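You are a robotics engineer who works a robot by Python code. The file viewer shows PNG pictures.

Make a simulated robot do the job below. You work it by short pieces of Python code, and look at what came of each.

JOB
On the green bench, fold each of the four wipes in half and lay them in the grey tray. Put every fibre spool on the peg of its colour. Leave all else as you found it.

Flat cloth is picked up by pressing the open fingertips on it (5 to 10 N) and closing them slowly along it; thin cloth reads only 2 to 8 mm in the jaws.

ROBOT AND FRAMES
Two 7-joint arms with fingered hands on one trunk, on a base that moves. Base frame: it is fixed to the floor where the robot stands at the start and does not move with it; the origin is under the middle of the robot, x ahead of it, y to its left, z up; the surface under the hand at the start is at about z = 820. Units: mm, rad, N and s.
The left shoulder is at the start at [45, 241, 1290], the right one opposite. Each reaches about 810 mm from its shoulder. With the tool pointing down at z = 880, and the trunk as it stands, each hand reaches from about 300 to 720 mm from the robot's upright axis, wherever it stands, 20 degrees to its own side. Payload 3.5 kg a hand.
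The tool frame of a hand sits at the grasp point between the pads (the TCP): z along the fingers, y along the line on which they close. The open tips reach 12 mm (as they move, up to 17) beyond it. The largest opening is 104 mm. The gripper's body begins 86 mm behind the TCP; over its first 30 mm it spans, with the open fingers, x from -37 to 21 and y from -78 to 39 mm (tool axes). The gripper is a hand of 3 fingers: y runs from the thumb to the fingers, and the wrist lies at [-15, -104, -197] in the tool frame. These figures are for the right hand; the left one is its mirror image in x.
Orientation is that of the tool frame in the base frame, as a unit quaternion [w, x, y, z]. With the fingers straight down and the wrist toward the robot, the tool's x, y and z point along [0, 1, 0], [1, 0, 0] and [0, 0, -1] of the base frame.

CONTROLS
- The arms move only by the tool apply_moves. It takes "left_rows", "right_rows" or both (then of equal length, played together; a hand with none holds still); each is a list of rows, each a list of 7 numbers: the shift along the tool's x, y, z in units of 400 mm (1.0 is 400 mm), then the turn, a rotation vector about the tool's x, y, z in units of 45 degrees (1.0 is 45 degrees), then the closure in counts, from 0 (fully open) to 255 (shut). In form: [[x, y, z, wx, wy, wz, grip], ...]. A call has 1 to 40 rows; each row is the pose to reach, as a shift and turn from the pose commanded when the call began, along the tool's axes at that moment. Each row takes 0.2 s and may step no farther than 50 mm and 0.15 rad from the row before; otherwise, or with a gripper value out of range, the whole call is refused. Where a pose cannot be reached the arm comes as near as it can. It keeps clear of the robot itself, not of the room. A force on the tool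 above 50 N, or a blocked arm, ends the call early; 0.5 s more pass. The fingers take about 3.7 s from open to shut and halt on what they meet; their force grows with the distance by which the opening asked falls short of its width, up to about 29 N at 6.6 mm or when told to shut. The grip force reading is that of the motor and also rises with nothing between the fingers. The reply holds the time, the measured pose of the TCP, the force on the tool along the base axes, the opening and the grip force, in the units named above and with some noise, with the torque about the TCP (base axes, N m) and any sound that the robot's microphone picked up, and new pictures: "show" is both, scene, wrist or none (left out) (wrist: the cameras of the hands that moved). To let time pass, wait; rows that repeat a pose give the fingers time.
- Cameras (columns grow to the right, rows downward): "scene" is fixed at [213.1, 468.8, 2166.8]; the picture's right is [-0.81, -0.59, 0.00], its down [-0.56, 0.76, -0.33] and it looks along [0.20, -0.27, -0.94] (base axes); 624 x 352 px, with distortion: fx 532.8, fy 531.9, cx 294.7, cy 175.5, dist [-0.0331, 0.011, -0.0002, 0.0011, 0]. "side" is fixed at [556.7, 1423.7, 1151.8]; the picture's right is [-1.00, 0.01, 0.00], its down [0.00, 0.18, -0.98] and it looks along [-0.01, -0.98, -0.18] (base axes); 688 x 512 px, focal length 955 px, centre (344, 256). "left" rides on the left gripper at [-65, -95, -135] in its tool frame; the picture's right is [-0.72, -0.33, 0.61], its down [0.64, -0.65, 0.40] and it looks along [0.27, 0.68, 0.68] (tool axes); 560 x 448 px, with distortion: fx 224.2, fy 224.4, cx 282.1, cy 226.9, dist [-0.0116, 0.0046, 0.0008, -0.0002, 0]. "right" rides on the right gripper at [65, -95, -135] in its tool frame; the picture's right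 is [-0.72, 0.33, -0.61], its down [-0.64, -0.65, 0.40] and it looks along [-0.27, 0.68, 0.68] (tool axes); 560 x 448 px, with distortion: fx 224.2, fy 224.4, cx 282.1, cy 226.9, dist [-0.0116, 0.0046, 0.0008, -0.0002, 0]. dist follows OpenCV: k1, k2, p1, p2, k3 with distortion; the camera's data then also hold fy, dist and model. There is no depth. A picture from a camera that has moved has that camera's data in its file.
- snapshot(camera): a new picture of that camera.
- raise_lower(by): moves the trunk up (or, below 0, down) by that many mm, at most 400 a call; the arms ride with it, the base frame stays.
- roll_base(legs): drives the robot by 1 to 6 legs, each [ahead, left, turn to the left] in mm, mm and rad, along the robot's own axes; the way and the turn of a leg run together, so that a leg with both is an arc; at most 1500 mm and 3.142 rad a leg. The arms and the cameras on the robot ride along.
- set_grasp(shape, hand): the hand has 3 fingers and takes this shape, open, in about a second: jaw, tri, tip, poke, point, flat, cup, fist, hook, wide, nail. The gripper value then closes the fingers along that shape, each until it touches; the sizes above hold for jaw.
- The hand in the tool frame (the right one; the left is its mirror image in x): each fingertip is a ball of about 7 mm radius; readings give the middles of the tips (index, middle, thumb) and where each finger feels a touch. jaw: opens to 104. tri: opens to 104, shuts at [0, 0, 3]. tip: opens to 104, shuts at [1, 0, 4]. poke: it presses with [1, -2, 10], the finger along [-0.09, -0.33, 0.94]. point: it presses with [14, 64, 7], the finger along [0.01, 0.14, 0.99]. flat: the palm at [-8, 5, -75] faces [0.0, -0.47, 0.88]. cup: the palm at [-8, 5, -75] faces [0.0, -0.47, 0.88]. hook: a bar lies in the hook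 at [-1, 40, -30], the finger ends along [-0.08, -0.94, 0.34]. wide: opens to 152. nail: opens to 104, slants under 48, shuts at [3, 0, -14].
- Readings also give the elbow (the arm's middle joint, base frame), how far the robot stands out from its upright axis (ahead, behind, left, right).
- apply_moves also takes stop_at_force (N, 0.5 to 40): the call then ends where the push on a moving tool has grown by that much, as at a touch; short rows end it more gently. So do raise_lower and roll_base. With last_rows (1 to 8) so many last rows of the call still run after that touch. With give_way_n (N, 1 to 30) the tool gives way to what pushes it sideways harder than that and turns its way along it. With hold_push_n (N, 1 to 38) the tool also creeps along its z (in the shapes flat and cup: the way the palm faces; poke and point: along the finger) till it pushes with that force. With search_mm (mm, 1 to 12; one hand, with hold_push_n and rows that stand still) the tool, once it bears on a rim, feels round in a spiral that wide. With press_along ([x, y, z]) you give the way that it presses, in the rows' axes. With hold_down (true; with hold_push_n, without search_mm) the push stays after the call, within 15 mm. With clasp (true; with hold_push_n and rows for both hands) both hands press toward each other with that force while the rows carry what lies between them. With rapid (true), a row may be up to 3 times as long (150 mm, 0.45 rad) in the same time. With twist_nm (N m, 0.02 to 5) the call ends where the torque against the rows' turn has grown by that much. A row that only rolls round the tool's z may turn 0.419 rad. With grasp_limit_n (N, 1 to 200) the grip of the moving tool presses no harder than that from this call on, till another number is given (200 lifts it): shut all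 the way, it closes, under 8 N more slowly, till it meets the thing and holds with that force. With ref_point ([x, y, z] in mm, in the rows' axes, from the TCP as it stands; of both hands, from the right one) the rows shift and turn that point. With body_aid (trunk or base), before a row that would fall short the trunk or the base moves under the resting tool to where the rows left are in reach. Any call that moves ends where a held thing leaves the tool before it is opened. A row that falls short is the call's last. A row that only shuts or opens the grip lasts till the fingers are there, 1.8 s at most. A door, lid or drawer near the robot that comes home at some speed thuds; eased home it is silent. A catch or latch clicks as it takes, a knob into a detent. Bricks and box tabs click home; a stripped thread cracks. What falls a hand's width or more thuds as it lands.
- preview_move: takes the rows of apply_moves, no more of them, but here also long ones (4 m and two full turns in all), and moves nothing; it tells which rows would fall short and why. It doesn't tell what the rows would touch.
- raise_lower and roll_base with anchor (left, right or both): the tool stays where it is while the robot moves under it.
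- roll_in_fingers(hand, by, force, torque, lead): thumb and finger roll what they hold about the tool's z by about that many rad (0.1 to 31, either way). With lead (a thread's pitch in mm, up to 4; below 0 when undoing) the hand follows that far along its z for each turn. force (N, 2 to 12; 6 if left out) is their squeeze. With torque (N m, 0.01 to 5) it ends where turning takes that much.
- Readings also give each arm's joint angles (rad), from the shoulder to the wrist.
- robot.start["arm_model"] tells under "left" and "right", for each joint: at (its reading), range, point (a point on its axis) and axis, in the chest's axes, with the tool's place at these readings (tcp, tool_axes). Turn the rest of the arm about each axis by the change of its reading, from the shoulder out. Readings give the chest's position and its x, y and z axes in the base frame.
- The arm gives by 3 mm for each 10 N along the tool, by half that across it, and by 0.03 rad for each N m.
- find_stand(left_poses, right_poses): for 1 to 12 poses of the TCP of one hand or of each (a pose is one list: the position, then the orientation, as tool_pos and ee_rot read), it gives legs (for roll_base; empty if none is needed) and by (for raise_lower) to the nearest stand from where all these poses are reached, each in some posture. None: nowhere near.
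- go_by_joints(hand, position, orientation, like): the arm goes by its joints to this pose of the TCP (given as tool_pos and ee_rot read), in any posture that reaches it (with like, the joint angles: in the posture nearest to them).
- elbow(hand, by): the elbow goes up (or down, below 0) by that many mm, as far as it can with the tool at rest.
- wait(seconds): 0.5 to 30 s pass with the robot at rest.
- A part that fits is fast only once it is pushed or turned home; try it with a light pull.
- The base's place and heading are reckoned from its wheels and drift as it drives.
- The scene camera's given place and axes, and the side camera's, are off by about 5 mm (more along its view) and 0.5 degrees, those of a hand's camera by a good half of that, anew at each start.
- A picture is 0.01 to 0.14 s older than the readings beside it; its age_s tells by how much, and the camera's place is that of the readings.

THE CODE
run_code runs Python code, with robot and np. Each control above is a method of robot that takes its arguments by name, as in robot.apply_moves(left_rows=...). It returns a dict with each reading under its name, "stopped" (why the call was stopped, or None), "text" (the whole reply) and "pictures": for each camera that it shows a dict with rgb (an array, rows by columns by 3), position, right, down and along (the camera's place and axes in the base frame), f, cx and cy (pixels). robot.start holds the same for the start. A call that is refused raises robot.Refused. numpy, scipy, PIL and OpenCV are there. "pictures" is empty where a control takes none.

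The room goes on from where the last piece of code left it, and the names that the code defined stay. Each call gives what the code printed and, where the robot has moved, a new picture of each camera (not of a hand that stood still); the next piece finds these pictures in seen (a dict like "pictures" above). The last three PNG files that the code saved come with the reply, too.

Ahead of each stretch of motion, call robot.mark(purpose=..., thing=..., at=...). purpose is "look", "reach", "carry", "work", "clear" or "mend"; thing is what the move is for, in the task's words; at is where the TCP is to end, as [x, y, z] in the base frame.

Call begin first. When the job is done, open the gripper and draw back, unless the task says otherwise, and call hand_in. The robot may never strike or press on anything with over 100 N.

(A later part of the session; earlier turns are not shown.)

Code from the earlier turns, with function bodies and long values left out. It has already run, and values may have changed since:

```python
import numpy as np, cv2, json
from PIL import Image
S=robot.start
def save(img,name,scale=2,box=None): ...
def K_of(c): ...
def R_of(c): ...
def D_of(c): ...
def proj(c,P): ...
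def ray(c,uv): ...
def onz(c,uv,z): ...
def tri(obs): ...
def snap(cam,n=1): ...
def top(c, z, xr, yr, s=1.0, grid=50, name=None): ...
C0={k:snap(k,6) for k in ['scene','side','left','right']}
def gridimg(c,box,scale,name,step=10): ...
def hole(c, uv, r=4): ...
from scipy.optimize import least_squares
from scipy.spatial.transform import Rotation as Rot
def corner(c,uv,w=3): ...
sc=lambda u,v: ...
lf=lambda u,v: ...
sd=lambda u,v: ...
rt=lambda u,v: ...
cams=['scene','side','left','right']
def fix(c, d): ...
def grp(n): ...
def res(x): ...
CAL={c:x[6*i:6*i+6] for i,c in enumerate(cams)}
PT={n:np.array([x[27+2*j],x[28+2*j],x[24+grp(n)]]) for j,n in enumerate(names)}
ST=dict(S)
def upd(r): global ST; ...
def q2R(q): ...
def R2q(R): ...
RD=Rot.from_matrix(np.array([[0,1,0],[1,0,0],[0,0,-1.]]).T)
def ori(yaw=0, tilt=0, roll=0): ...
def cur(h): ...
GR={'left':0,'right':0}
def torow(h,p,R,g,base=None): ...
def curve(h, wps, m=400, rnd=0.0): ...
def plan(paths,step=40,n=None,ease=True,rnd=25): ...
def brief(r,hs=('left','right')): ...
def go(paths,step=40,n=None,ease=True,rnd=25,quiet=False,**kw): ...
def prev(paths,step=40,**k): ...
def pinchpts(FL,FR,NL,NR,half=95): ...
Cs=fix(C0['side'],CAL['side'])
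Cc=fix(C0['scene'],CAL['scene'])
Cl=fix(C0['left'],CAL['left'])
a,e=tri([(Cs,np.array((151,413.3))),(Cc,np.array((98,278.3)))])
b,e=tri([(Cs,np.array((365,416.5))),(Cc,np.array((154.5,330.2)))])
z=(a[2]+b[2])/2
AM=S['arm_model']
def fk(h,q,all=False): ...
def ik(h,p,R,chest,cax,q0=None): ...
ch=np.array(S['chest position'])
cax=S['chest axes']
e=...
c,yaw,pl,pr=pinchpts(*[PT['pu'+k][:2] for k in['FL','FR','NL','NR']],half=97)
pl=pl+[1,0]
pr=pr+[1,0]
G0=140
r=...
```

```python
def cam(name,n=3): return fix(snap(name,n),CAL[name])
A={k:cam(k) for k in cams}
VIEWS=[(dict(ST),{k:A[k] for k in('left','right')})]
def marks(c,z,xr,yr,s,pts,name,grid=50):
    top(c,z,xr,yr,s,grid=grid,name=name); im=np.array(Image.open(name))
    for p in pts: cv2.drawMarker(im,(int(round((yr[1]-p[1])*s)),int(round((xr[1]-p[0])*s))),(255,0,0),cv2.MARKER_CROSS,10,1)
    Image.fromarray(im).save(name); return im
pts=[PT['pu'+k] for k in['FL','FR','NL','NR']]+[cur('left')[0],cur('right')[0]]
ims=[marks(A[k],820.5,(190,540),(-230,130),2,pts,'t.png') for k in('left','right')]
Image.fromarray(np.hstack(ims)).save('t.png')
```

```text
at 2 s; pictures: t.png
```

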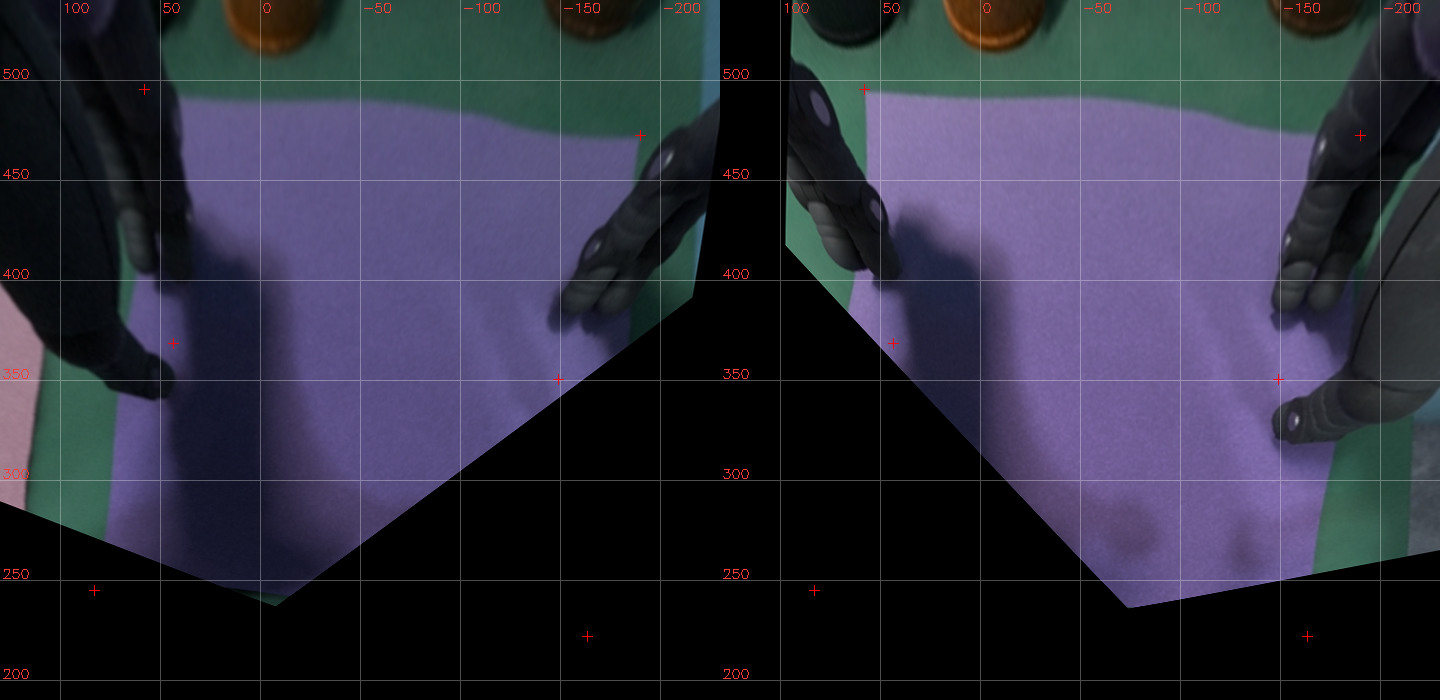

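```python
robot.mark(purpose='reach',thing='purple wipe',at=[*map(float,c),831.])
rows=[[0,0,z/400,0,0,0,G0] for z in (3,5,5,5,5,5)]
r=upd(robot.apply_moves(left_rows=rows,right_rows=rows,hold_push_n=7)); brief(r)
```

```text
t 4.2 stopped None base [-1.0, 1.5, 0.006]
  left [369.1, 43.1, 832.5] F [-0.6, -0.3, 6.8] open 46.9 gf 0.0 tips [[-5.9, 30.1, 3.4], [11.8, 29.9, 3.8], [2.0, -31.9, 2.6]] elb [95.0, 286.0, 994.0]
  right [351.2, -149.8, 833.2] F [-0.3, -0.2, 8.7] open 46.3 gf 0.1 tips [[6.6, 30.6, 4.1], [-10.3, 29.7, 3.4], [-0.4, -30.6, 4.0]] elb [87.0, -385.0, 1027.0]
  > left joints allow a turn about the tool's z of: [4.189, -0.524]
  > right joints allow a turn about the tool's z of: [1.222, -4.712]
at 4 s; pictures: scene, right, left, side
```

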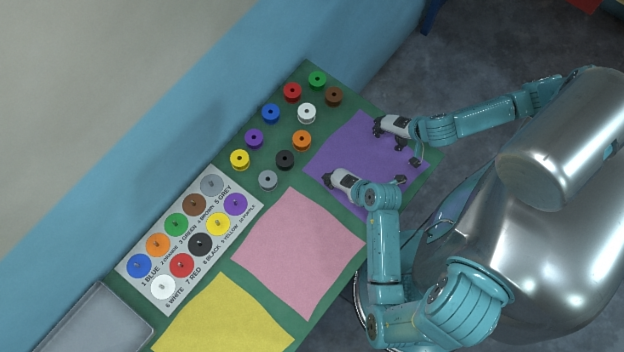

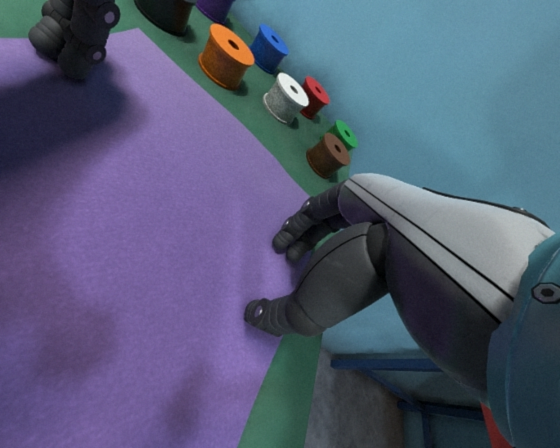

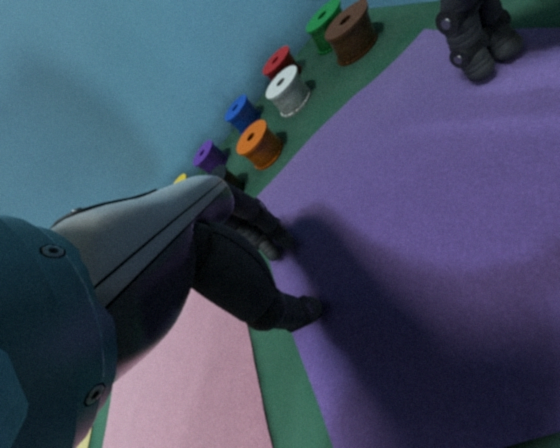

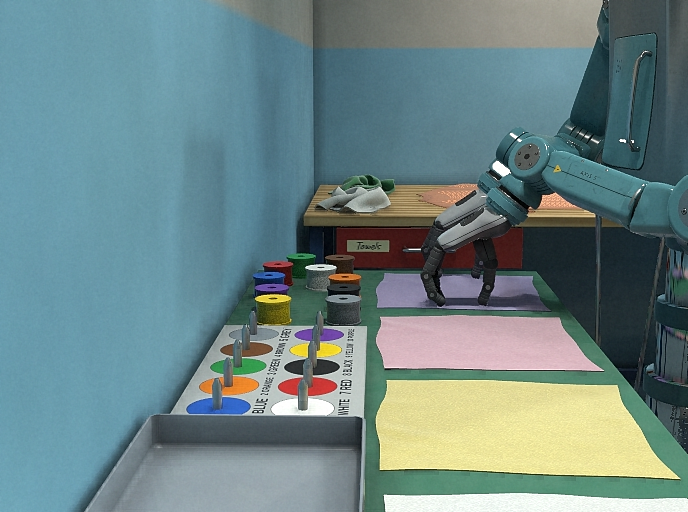

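```python
robot.mark(purpose='work',thing='purple wipe',at=[*map(float,c),832.])
rows=[[0,0,0,0,0,0,float(g)] for g in list(np.linspace(G0,255,10)[1:].round())+[255]]
r=upd(robot.apply_moves(left_rows=rows,right_rows=rows,hold_push_n=7)); brief(r); GR.update(left=255,right=255)
save(snap('side',2)['rgb'],'a.png',5,(360,220,580,330))
```

```text
t 5.4 stopped stopped in row 2 (left hand): the held thing left the tool; the commanded pose is now the measured one base [-1.0, 1.5, 0.006]
  left [369.4, 43.4, 832.7] F [-2.8, 0.8, 4.3] open 34.2 gf 0.1 tips [[-6.4, 24.1, 4.2], [11.2, 23.4, 4.1], [0.2, -26.0, 3.1]] elb [94.0, 286.0, 994.0]
  right [351.7, -149.8, 831.5] F [1.2, 0.4, 1.5] open 20.4 gf 13.8 tips [[5.9, 10.6, 0.8], [-11.3, 13.2, 1.7], [1.8, -4.9, -2.1]] elb [87.0, -385.0, 1026.0]
  > left joints allow a turn about the tool's z of: [4.189, -0.524]
  > right joints allow a turn about the tool's z of: [1.222, -4.712]
  > stopped in row 2 (left hand): the held thing left the tool; the commanded pose is now the measured one
at 6 s; pictures: scene, right, left, side, a.png
```

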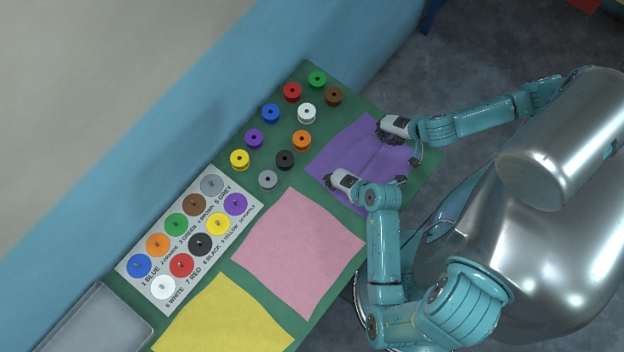

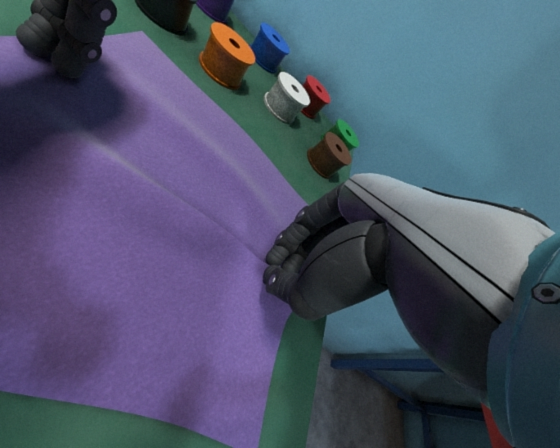

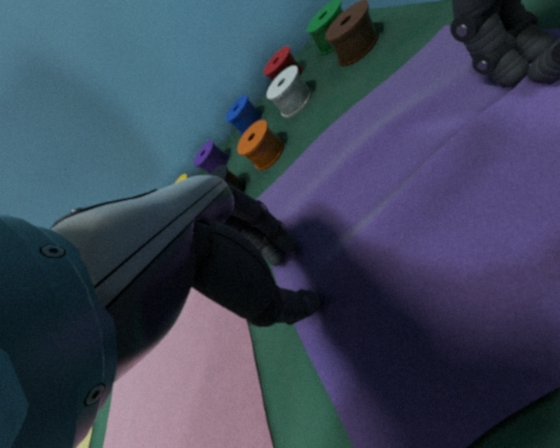

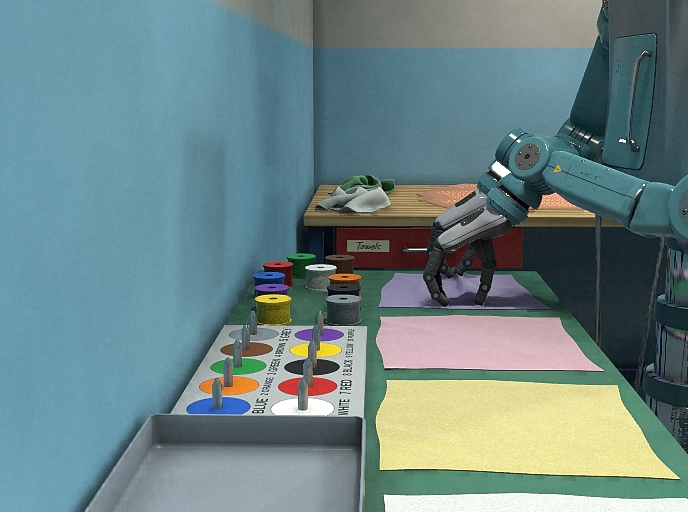

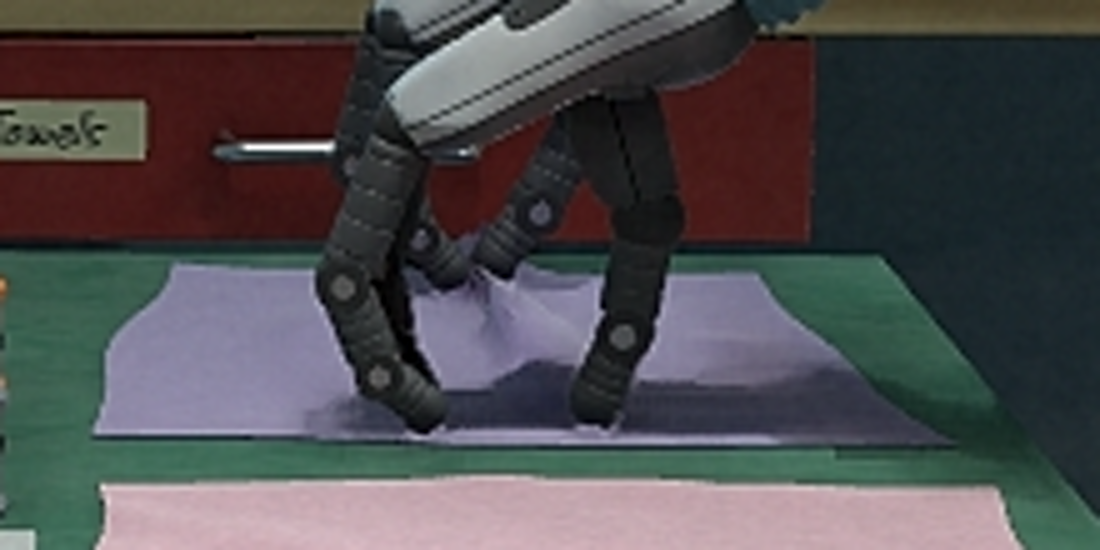

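```python
rowsL=[[0,0,0,0,0,0,float(g)] for g in (170,200,230,255,255)]
rowsR=[[0,0,0,0,0,0,255.] for g in rowsL]
r=upd(robot.apply_moves(left_rows=rowsL,right_rows=rowsR,hold_push_n=6)); brief(r); print([l for l in r['text'].split('\n') if 'touch' in l or 'feel' in l])
save(snap('side',2)['rgb'],'a.png',5,(360,220,580,330))
```

```text
t 7.8 stopped stopped in row 3 (left hand): the held thing left the tool; the commanded pose is now the measured one base [-1.0, 1.5, 0.006]
  left [369.9, 43.8, 830.1] F [0.7, -0.3, 0.9] open 12.2 gf 28.9 tips [[-6.4, 8.0, 0.6], [10.8, 7.8, 0.7], [-0.8, 0.1, -2.6]] elb [94.0, 286.0, 994.0]
  right [351.4, -148.6, 834.6] F [-0.7, 2.5, 3.2] open 2.9 gf 28.8 tips [[4.9, 5.4, 2.4], [-11.1, 9.5, 4.1], [-0.9, -0.5, -0.3]] elb [88.0, -385.0, 1026.0]
  > left joints allow a turn about the tool's z of: [4.189, -0.524]
  > right joints allow a turn about the tool's z of: [1.222, -4.712]
  > stopped in row 3 (left hand): the held thing left the tool; the commanded pose is now the measured one
[]
at 8 s; pictures: scene, right, left, side, a.png
```

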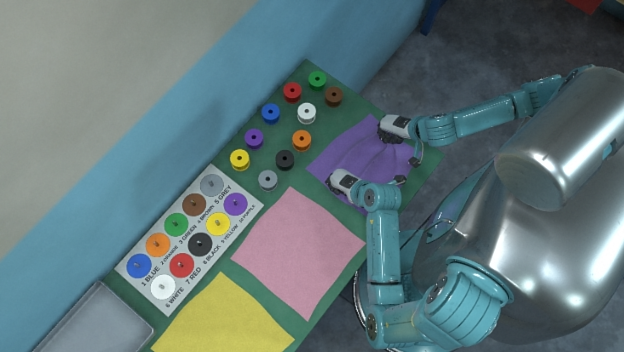

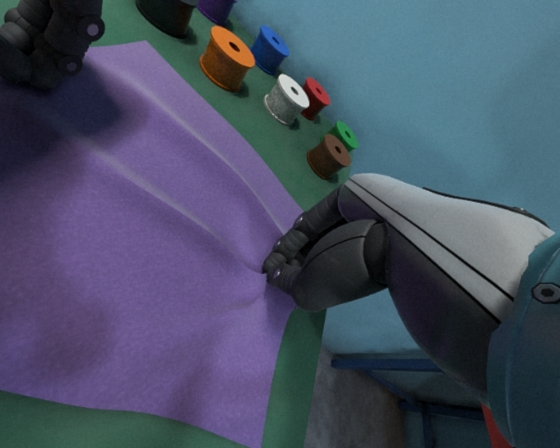

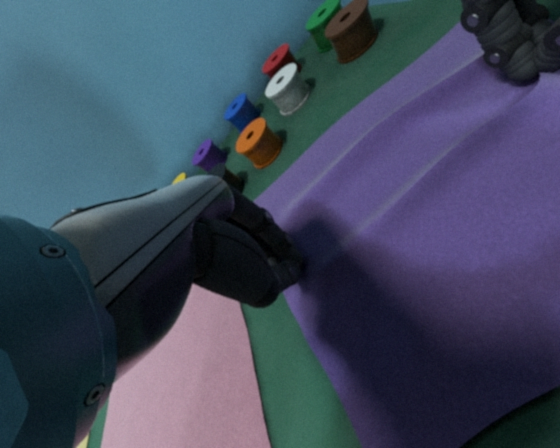

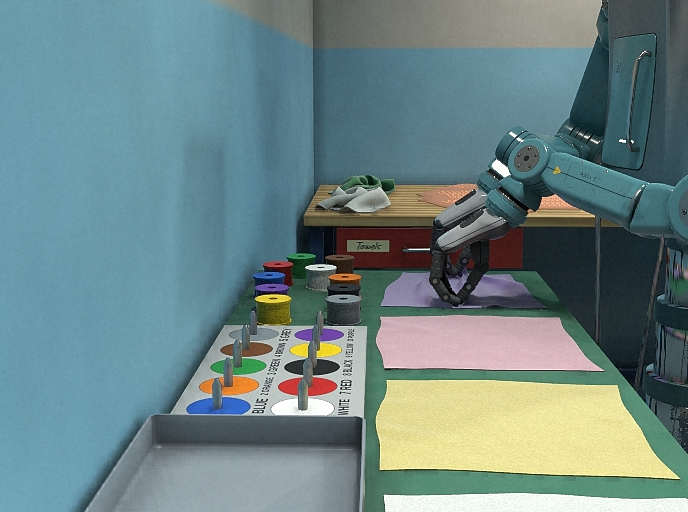

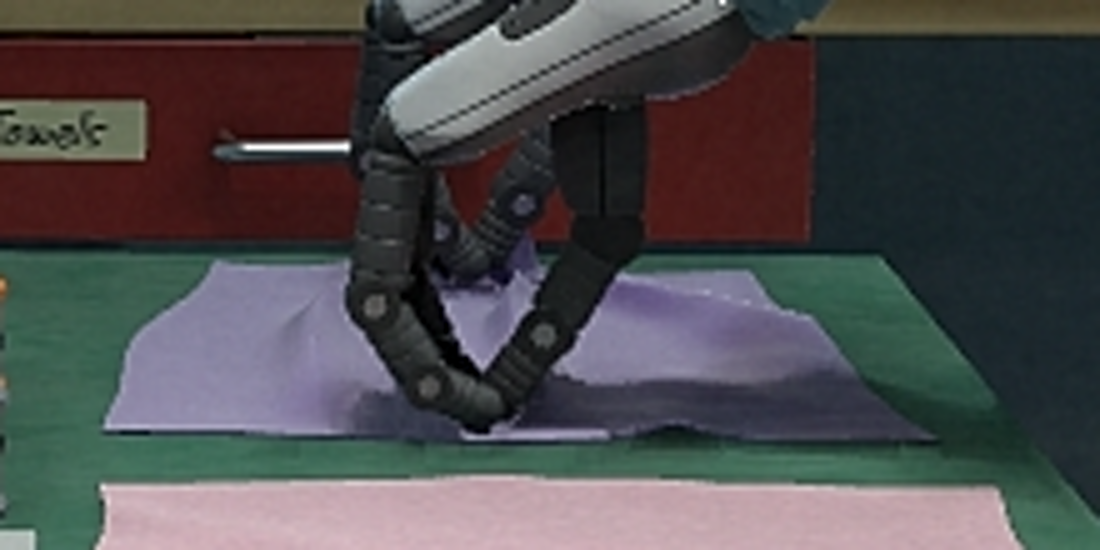

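```python
print(r['text'])
A={k:cam(k) for k in cams}
def gam(im,g=0.6): return (255*(im/255.)**g).astype(np.uint8)
save(gam(A['right']['rgb']),'a.png',4,(0,0,360,340))
save(gam(A['left']['rgb']),'b.png',4,(200,0,560,360))
top(A['scene'],820,(190,540),(-230,130),2.5,name='c.png');
```

```text
clock: 7.8
left_tool_pos: [369.9, 43.8, 830.1]
left_ee_rot: [0.001, 0.738, 0.674, 0.003]
left_contact_force: [0.7, -0.3, 0.9]
left_mean force: [-0.58, -0.11, 4.13]
left_moment: [0.01, 0.0, 0.0]
left_opening: 12.2
left_grip_force: 28.9
left_shape: jaw
left_fingertips: [[-6.4, 8.0, 0.6], [10.8, 7.8, 0.7], [-0.8, 0.1, -2.6]]
left_joint angles: [0.173, 0.223, -0.876, 1.901, -0.255, -1.347, 0.836]
left_elbow: [94.0, 286.0, 994.0]
right_tool_pos: [351.4, -148.6, 834.6]
right_ee_rot: [-0.001, 0.74, 0.672, 0.0]
right_contact_force: [-0.7, 2.5, 3.2]
right_mean force: [-1.33, 1.0, 7.42]
right_moment: [0.03, -0.01, -0.03]
right_opening: 2.9
right_grip_force: 28.8
right_shape: jaw
right_fingertips: [[4.9, 5.4, 2.4], [-11.1, 9.5, 4.1], [-0.9, -0.5, -0.3]]
right_joint angles: [0.164, 0.571, -0.899, 2.105, -0.15, -1.393, 1.126]
right_elbow: [88.0, -385.0, 1026.0]
left joints allow a turn about the tool's z of: [4.189, -0.524]
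right joints allow a turn about the tool's z of: [1.222, -4.712]
trunk travel left (down, up): [-385.0, 369.0]
robot x, y, heading: [-1.0, 1.5, 0.006]
stands out: [420.0, 240.0, 350.0, 460.0]
chest position: [25.1, 0.2, 1290.7]
chest axes: [[0.9976, 0.0, -0.0697], [0.0, 1.0, -0.0002], [0.0697, 0.0002, 0.9976]]
stopped in row 3 (left hand): the held thing left the tool; the commanded pose is now the measured one
at 8 s; pictures: a.png, b.png, c.png
```

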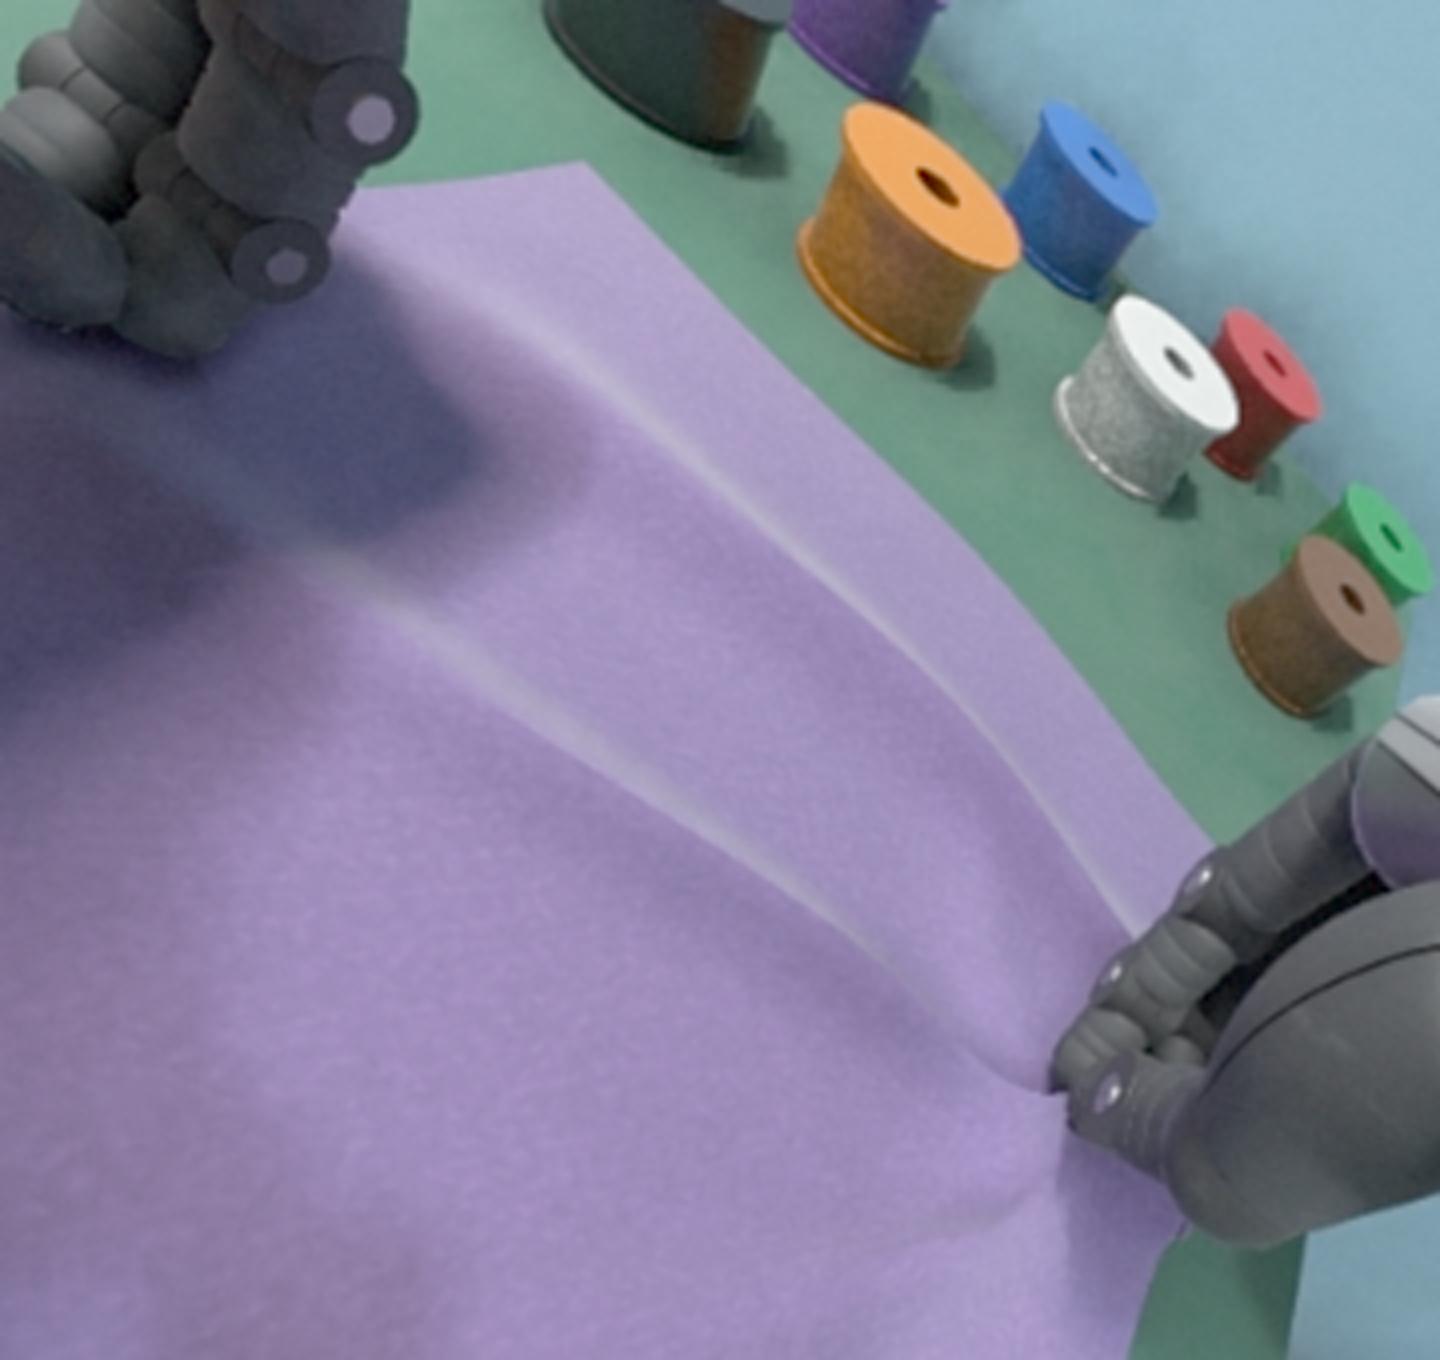

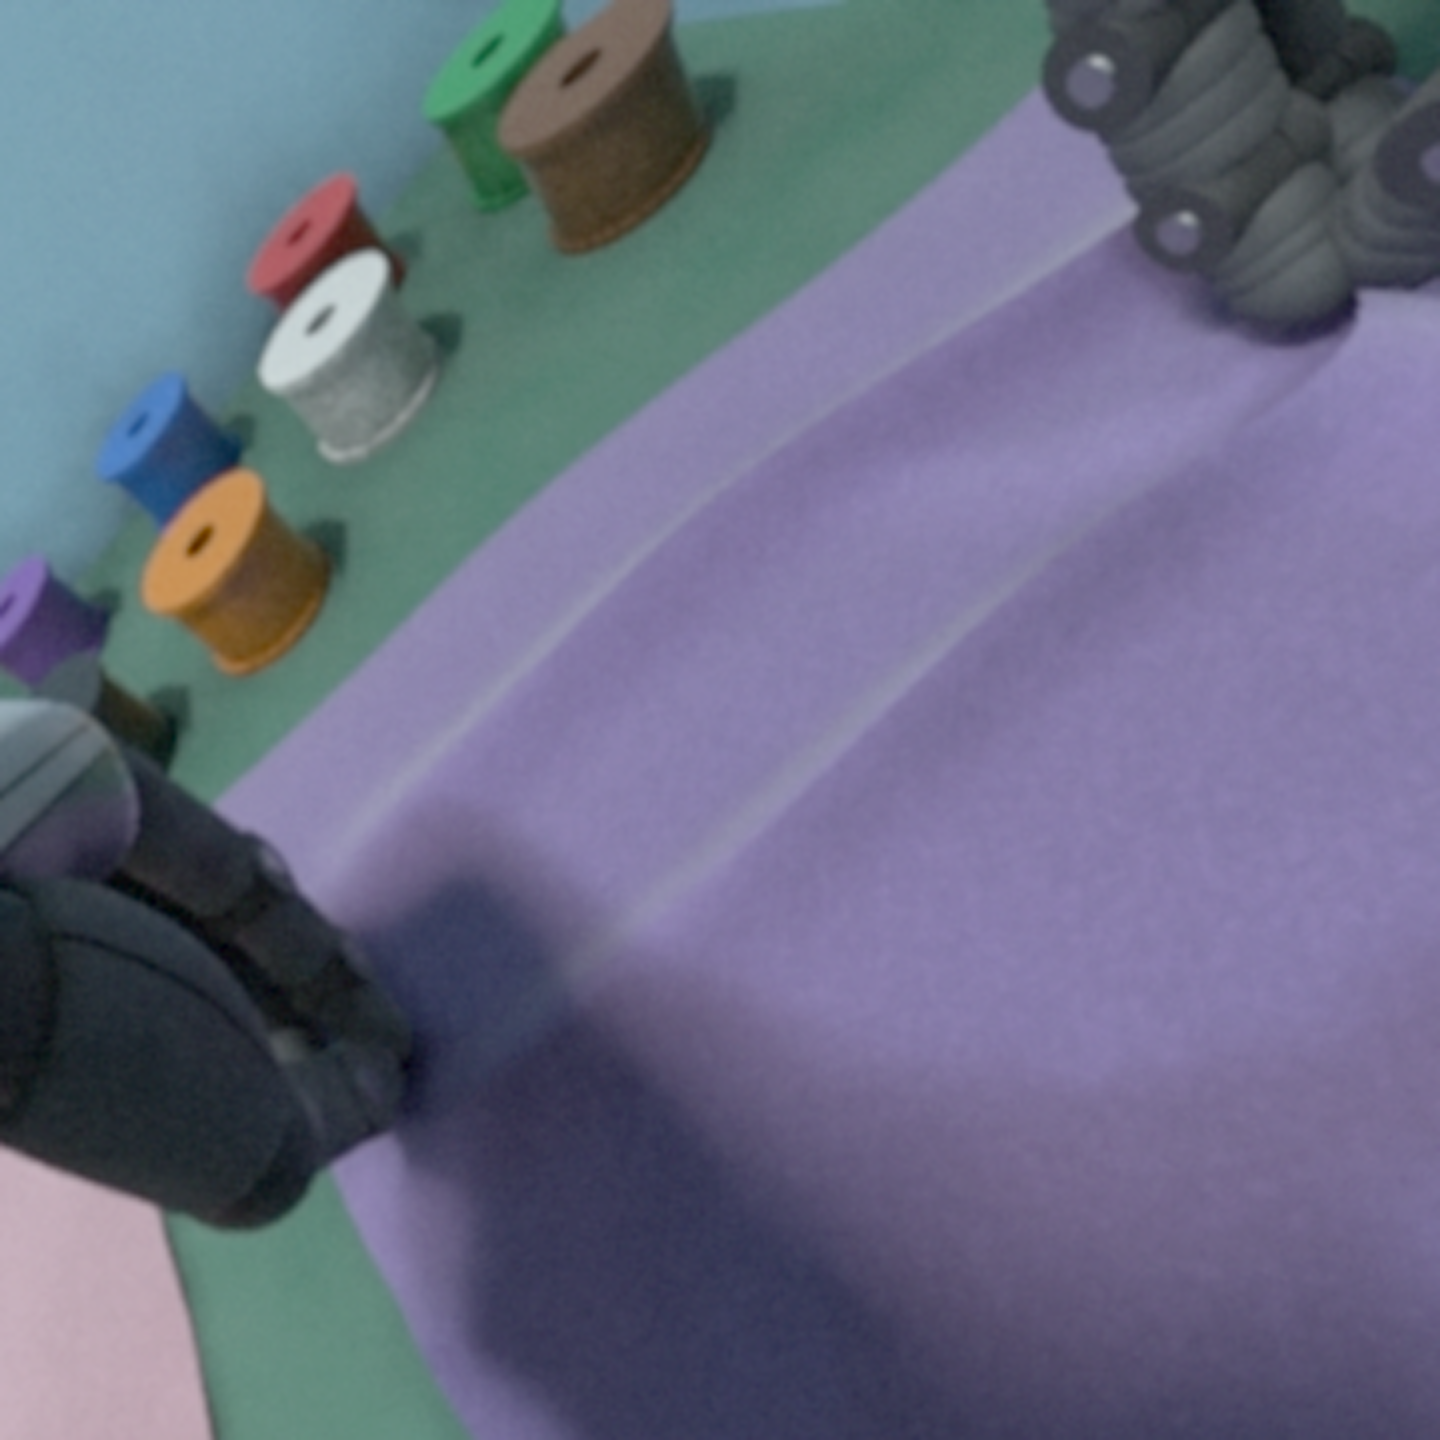

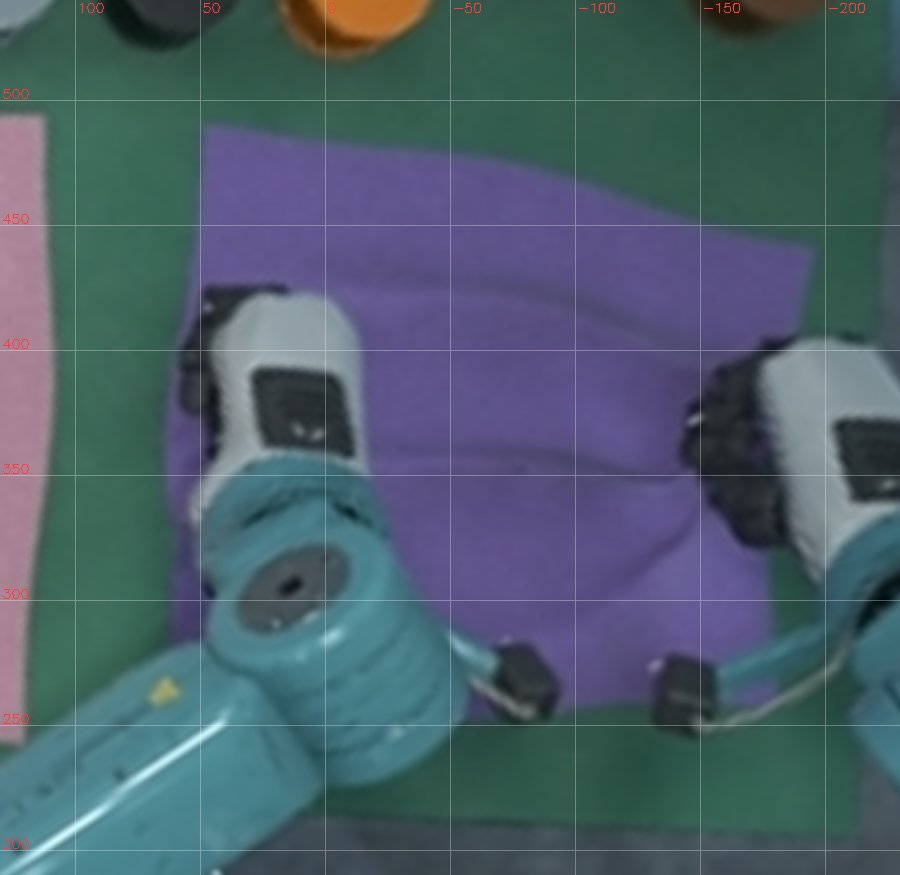

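```python
p0,R0=cur('left')
tgt=np.array([367.,35.,838.])
robot.mark(purpose='mend',thing='purple wipe',at=[367.,35.,832.])
rows=[torow('left',p0+[0,0,6],R0,255),torow('left',p0+[-1,-3,13],R0,200),torow('left',tgt+[0,0,6],ori(yaw),130),torow('left',tgt+[0,0,6],ori(yaw),130)]
rows+= [torow('left',tgt+[0,0,z],ori(yaw),130) for z in (5,4,3,2,1,0)]
r=upd(robot.apply_moves(left_rows=rows)); brief(r); GR['left']=130
```

```text
t 10.2 stopped None base [-1.0, 1.5, 0.006]
  left [366.2, 34.6, 837.4] F [0.1, -0.1, 0.3] open 48.2 gf 0.0 tips [[-6.6, 32.8, 4.2], [10.5, 33.5, 4.5], [-0.1, -33.2, 2.9]] elb [95.0, 278.0, 993.0]
  right [350.6, -148.1, 834.6] F [-1.3, 1.6, 3.2] open 0.2 gf 29.1 tips [[6.3, 3.3, 1.9], [-14.1, 9.4, 3.7], [-2.3, 2.0, -1.2]] elb [88.0, -384.0, 1026.0]
  > left joints allow a turn about the tool's z of: [4.189, -0.524]
at 10 s; pictures: scene, left, side
```

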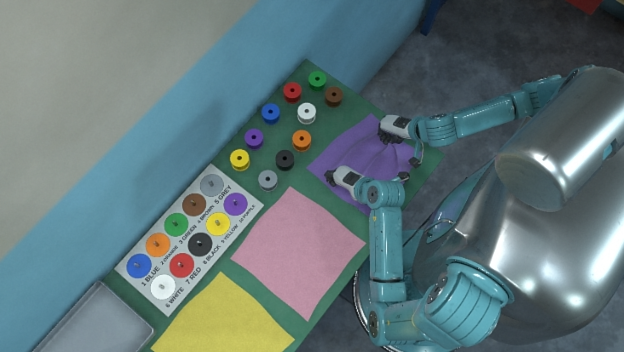

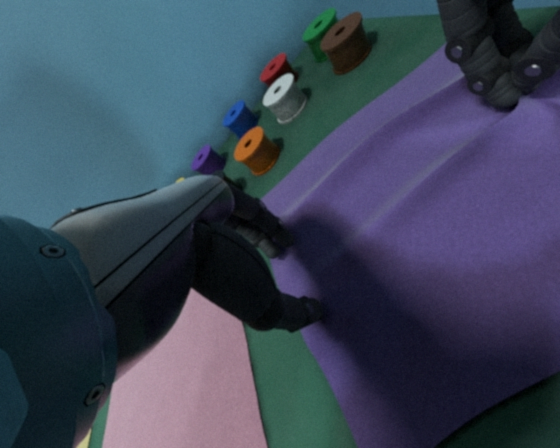

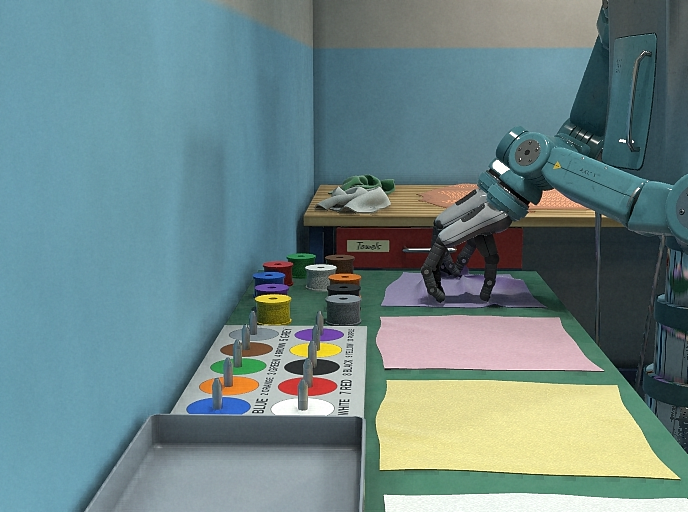

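```python
robot.mark(purpose='mend',thing='purple wipe',at=[367.,35.,832.])
rows=[[0,0,z/400,0,0,0,130] for z in (3,4,4,4,4)]
r=upd(robot.apply_moves(left_rows=rows,hold_push_n=9)); brief(r,['left'])
rows=[[0,0,0,0,0,0,255]]*3
r=upd(robot.apply_moves(left_rows=rows,hold_push_n=9,grasp_limit_n=7)); brief(r); GR['left']=255
save(snap('side',2)['rgb'],'a.png',5,(360,220,580,330))
```

```text
t 11.4 stopped None base [-1.0, 1.5, 0.006]
  left [367.6, 34.7, 832.4] F [-0.5, 1.2, 8.9] open 50.6 gf 0.1 tips [[-6.6, 32.8, 4.2], [11.6, 31.7, 3.9], [1.0, -32.7, 2.6]] elb [94.0, 278.0, 993.0]
  > left joints allow a turn about the tool's z of: [4.189, -0.524]
t 13.3 stopped None base [-1.0, 1.5, 0.006]
  left [369.2, 34.1, 832.0] F [2.2, -0.6, 9.5] open 35.0 gf 7.2 tips [[-6.0, 16.6, 2.3], [10.9, 28.7, 3.8], [-0.1, -21.3, 2.1]] elb [94.0, 278.0, 993.0]
  right [350.5, -148.2, 834.6] F [-1.3, 1.9, 3.3] open 0.4 gf 28.9 tips [[6.3, 3.3, 1.9], [-14.1, 9.4, 3.7], [-2.3, 2.0, -1.2]] elb [88.0, -384.0, 1026.0]
  > left joints allow a turn about the tool's z of: [4.189, -0.524]
at 14 s; pictures: scene, left, side, a.png
```

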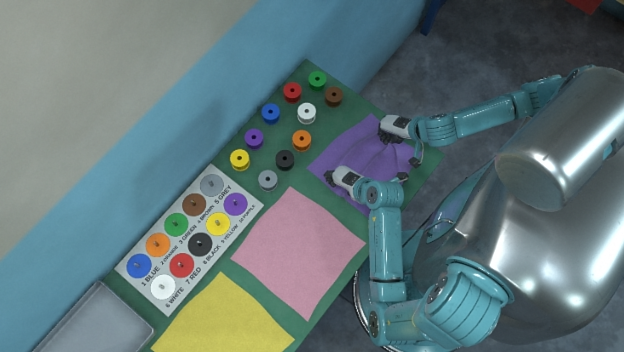

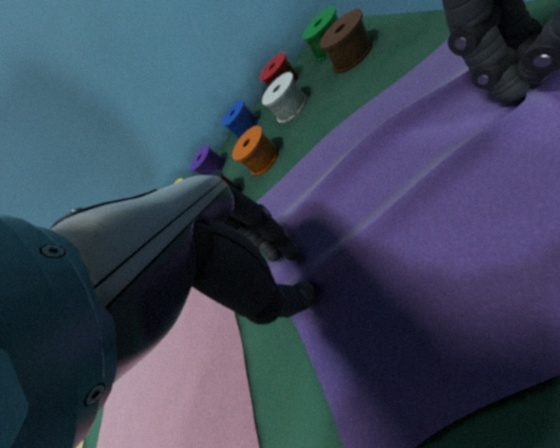

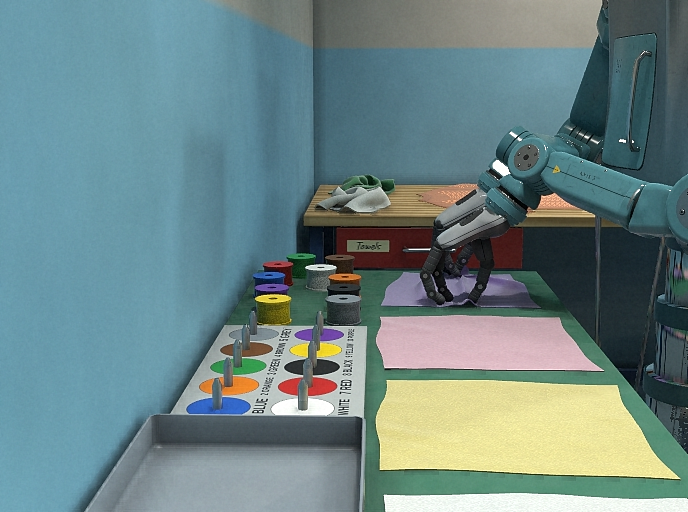

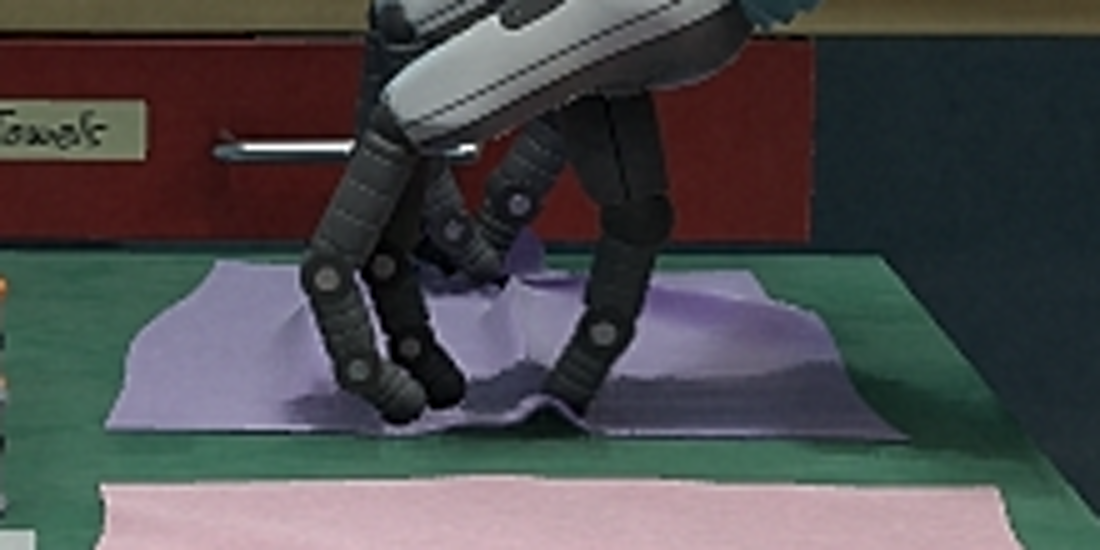

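```python
rows=[[0,0,0,0,0,0,255]]*3
r=upd(robot.apply_moves(left_rows=rows,hold_push_n=8,grasp_limit_n=13)); brief(r)
save(snap('side',2)['rgb'],'a.png',5,(360,220,580,330))
```

```text
t 14.6 stopped None base [-1.0, 1.5, 0.006]
  left [369.4, 33.8, 831.4] F [3.1, -0.9, 5.9] open 19.1 gf 13.4 tips [[-6.5, 8.4, 1.6], [10.9, 16.8, 3.3], [-2.4, -7.3, 0.3]] elb [94.0, 278.0, 993.0]
  right [350.6, -148.2, 834.6] F [-1.3, 1.9, 3.3] open 0.4 gf 28.9 tips [[6.3, 3.3, 1.9], [-14.1, 9.4, 3.7], [-2.3, 2.0, -1.2]] elb [88.0, -384.0, 1026.0]
  > left joints allow a turn about the tool's z of: [4.189, -0.524]
at 15 s; pictures: scene, left, side, a.png
```

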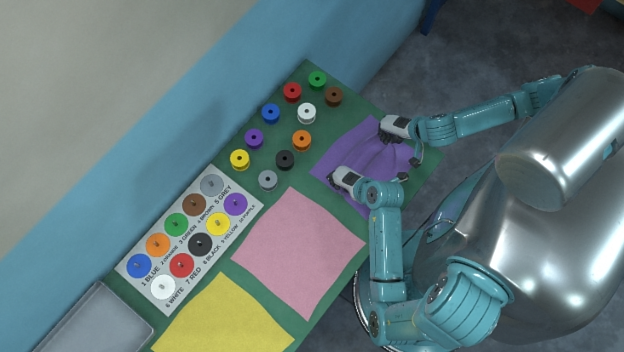

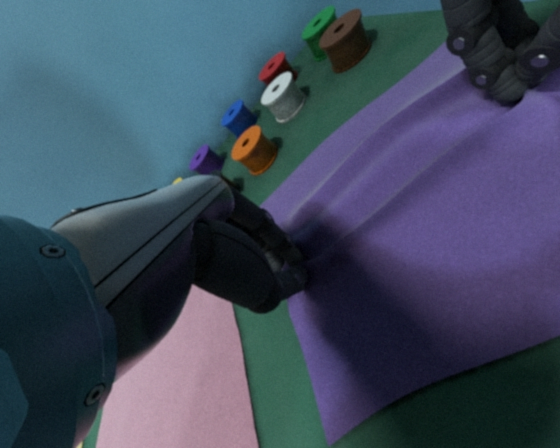

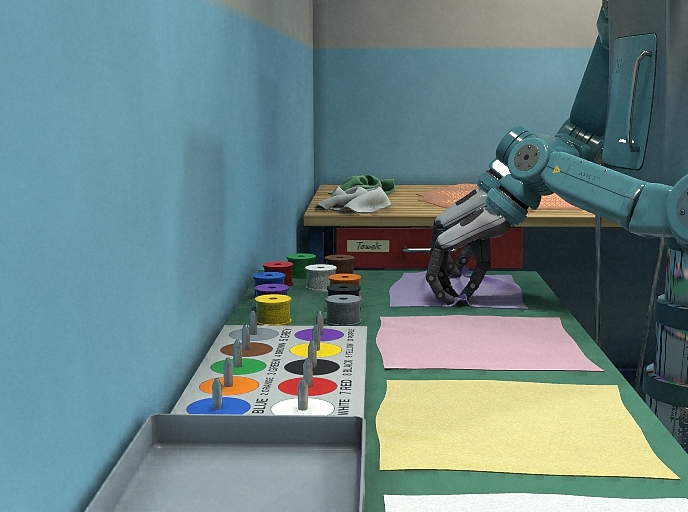

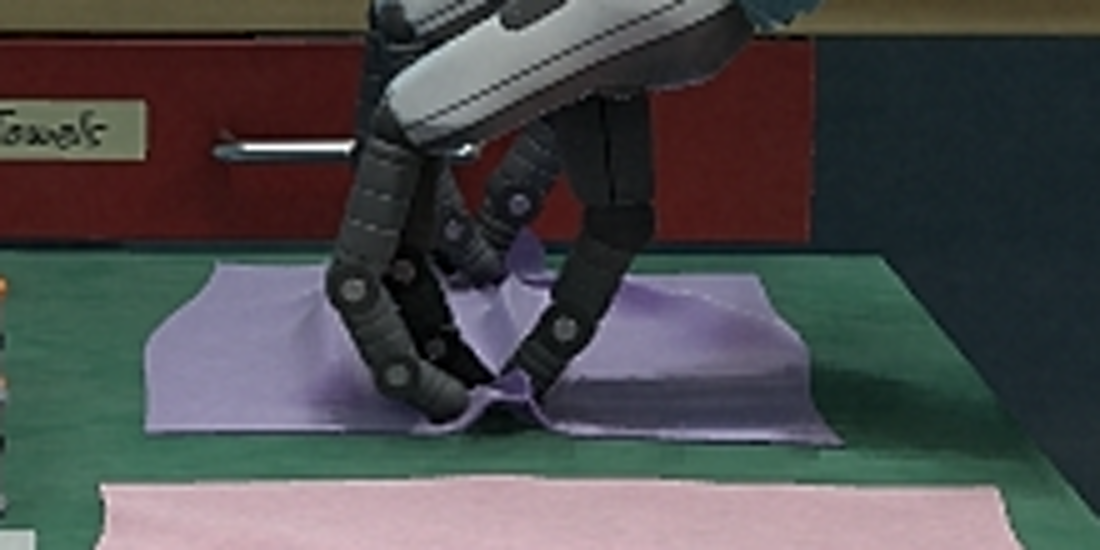

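```python
pL,_=cur('left'); pR,_=cur('right')
robot.mark(purpose='work',thing='purple wipe',at=[360.,-57.,890.])
r=go({'left':[([pL[0],pL[1]+1,845],ori(yaw),255),([pL[0],pL[1]+2,890],ori(yaw),255)],'right':[([pR[0],pR[1],845],ori(yaw),255),([pR[0],pR[1]-1,890],ori(yaw),255)]},step=10,grasp_limit_n=16)
save(snap('side',2)['rgb'],'a.png',5,(360,190,580,330))
```

```text
t 17.1 stopped None base [-1.0, 1.5, 0.006]
  left [367.4, 36.3, 885.7] F [0.3, -0.3, -0.6] open 4.3 gf 15.7 tips [[-6.3, 6.8, 3.8], [10.1, 7.2, 1.4], [-1.5, -4.9, 1.4]] elb [106.0, 271.0, 994.0]
  right [351.0, -150.4, 889.1] F [0.0, 0.2, -0.6] open 0.0 gf 16.1 tips [[6.1, 3.1, 3.5], [-11.4, 8.8, 5.4], [-2.7, 2.3, 0.2]] elb [99.0, -387.0, 1030.0]
  > left joints allow a turn about the tool's z of: [4.363, -0.524]
  > right joints allow a turn about the tool's z of: [0.873, -4.712]
at 17 s; pictures: scene, right, left, side, a.png
```

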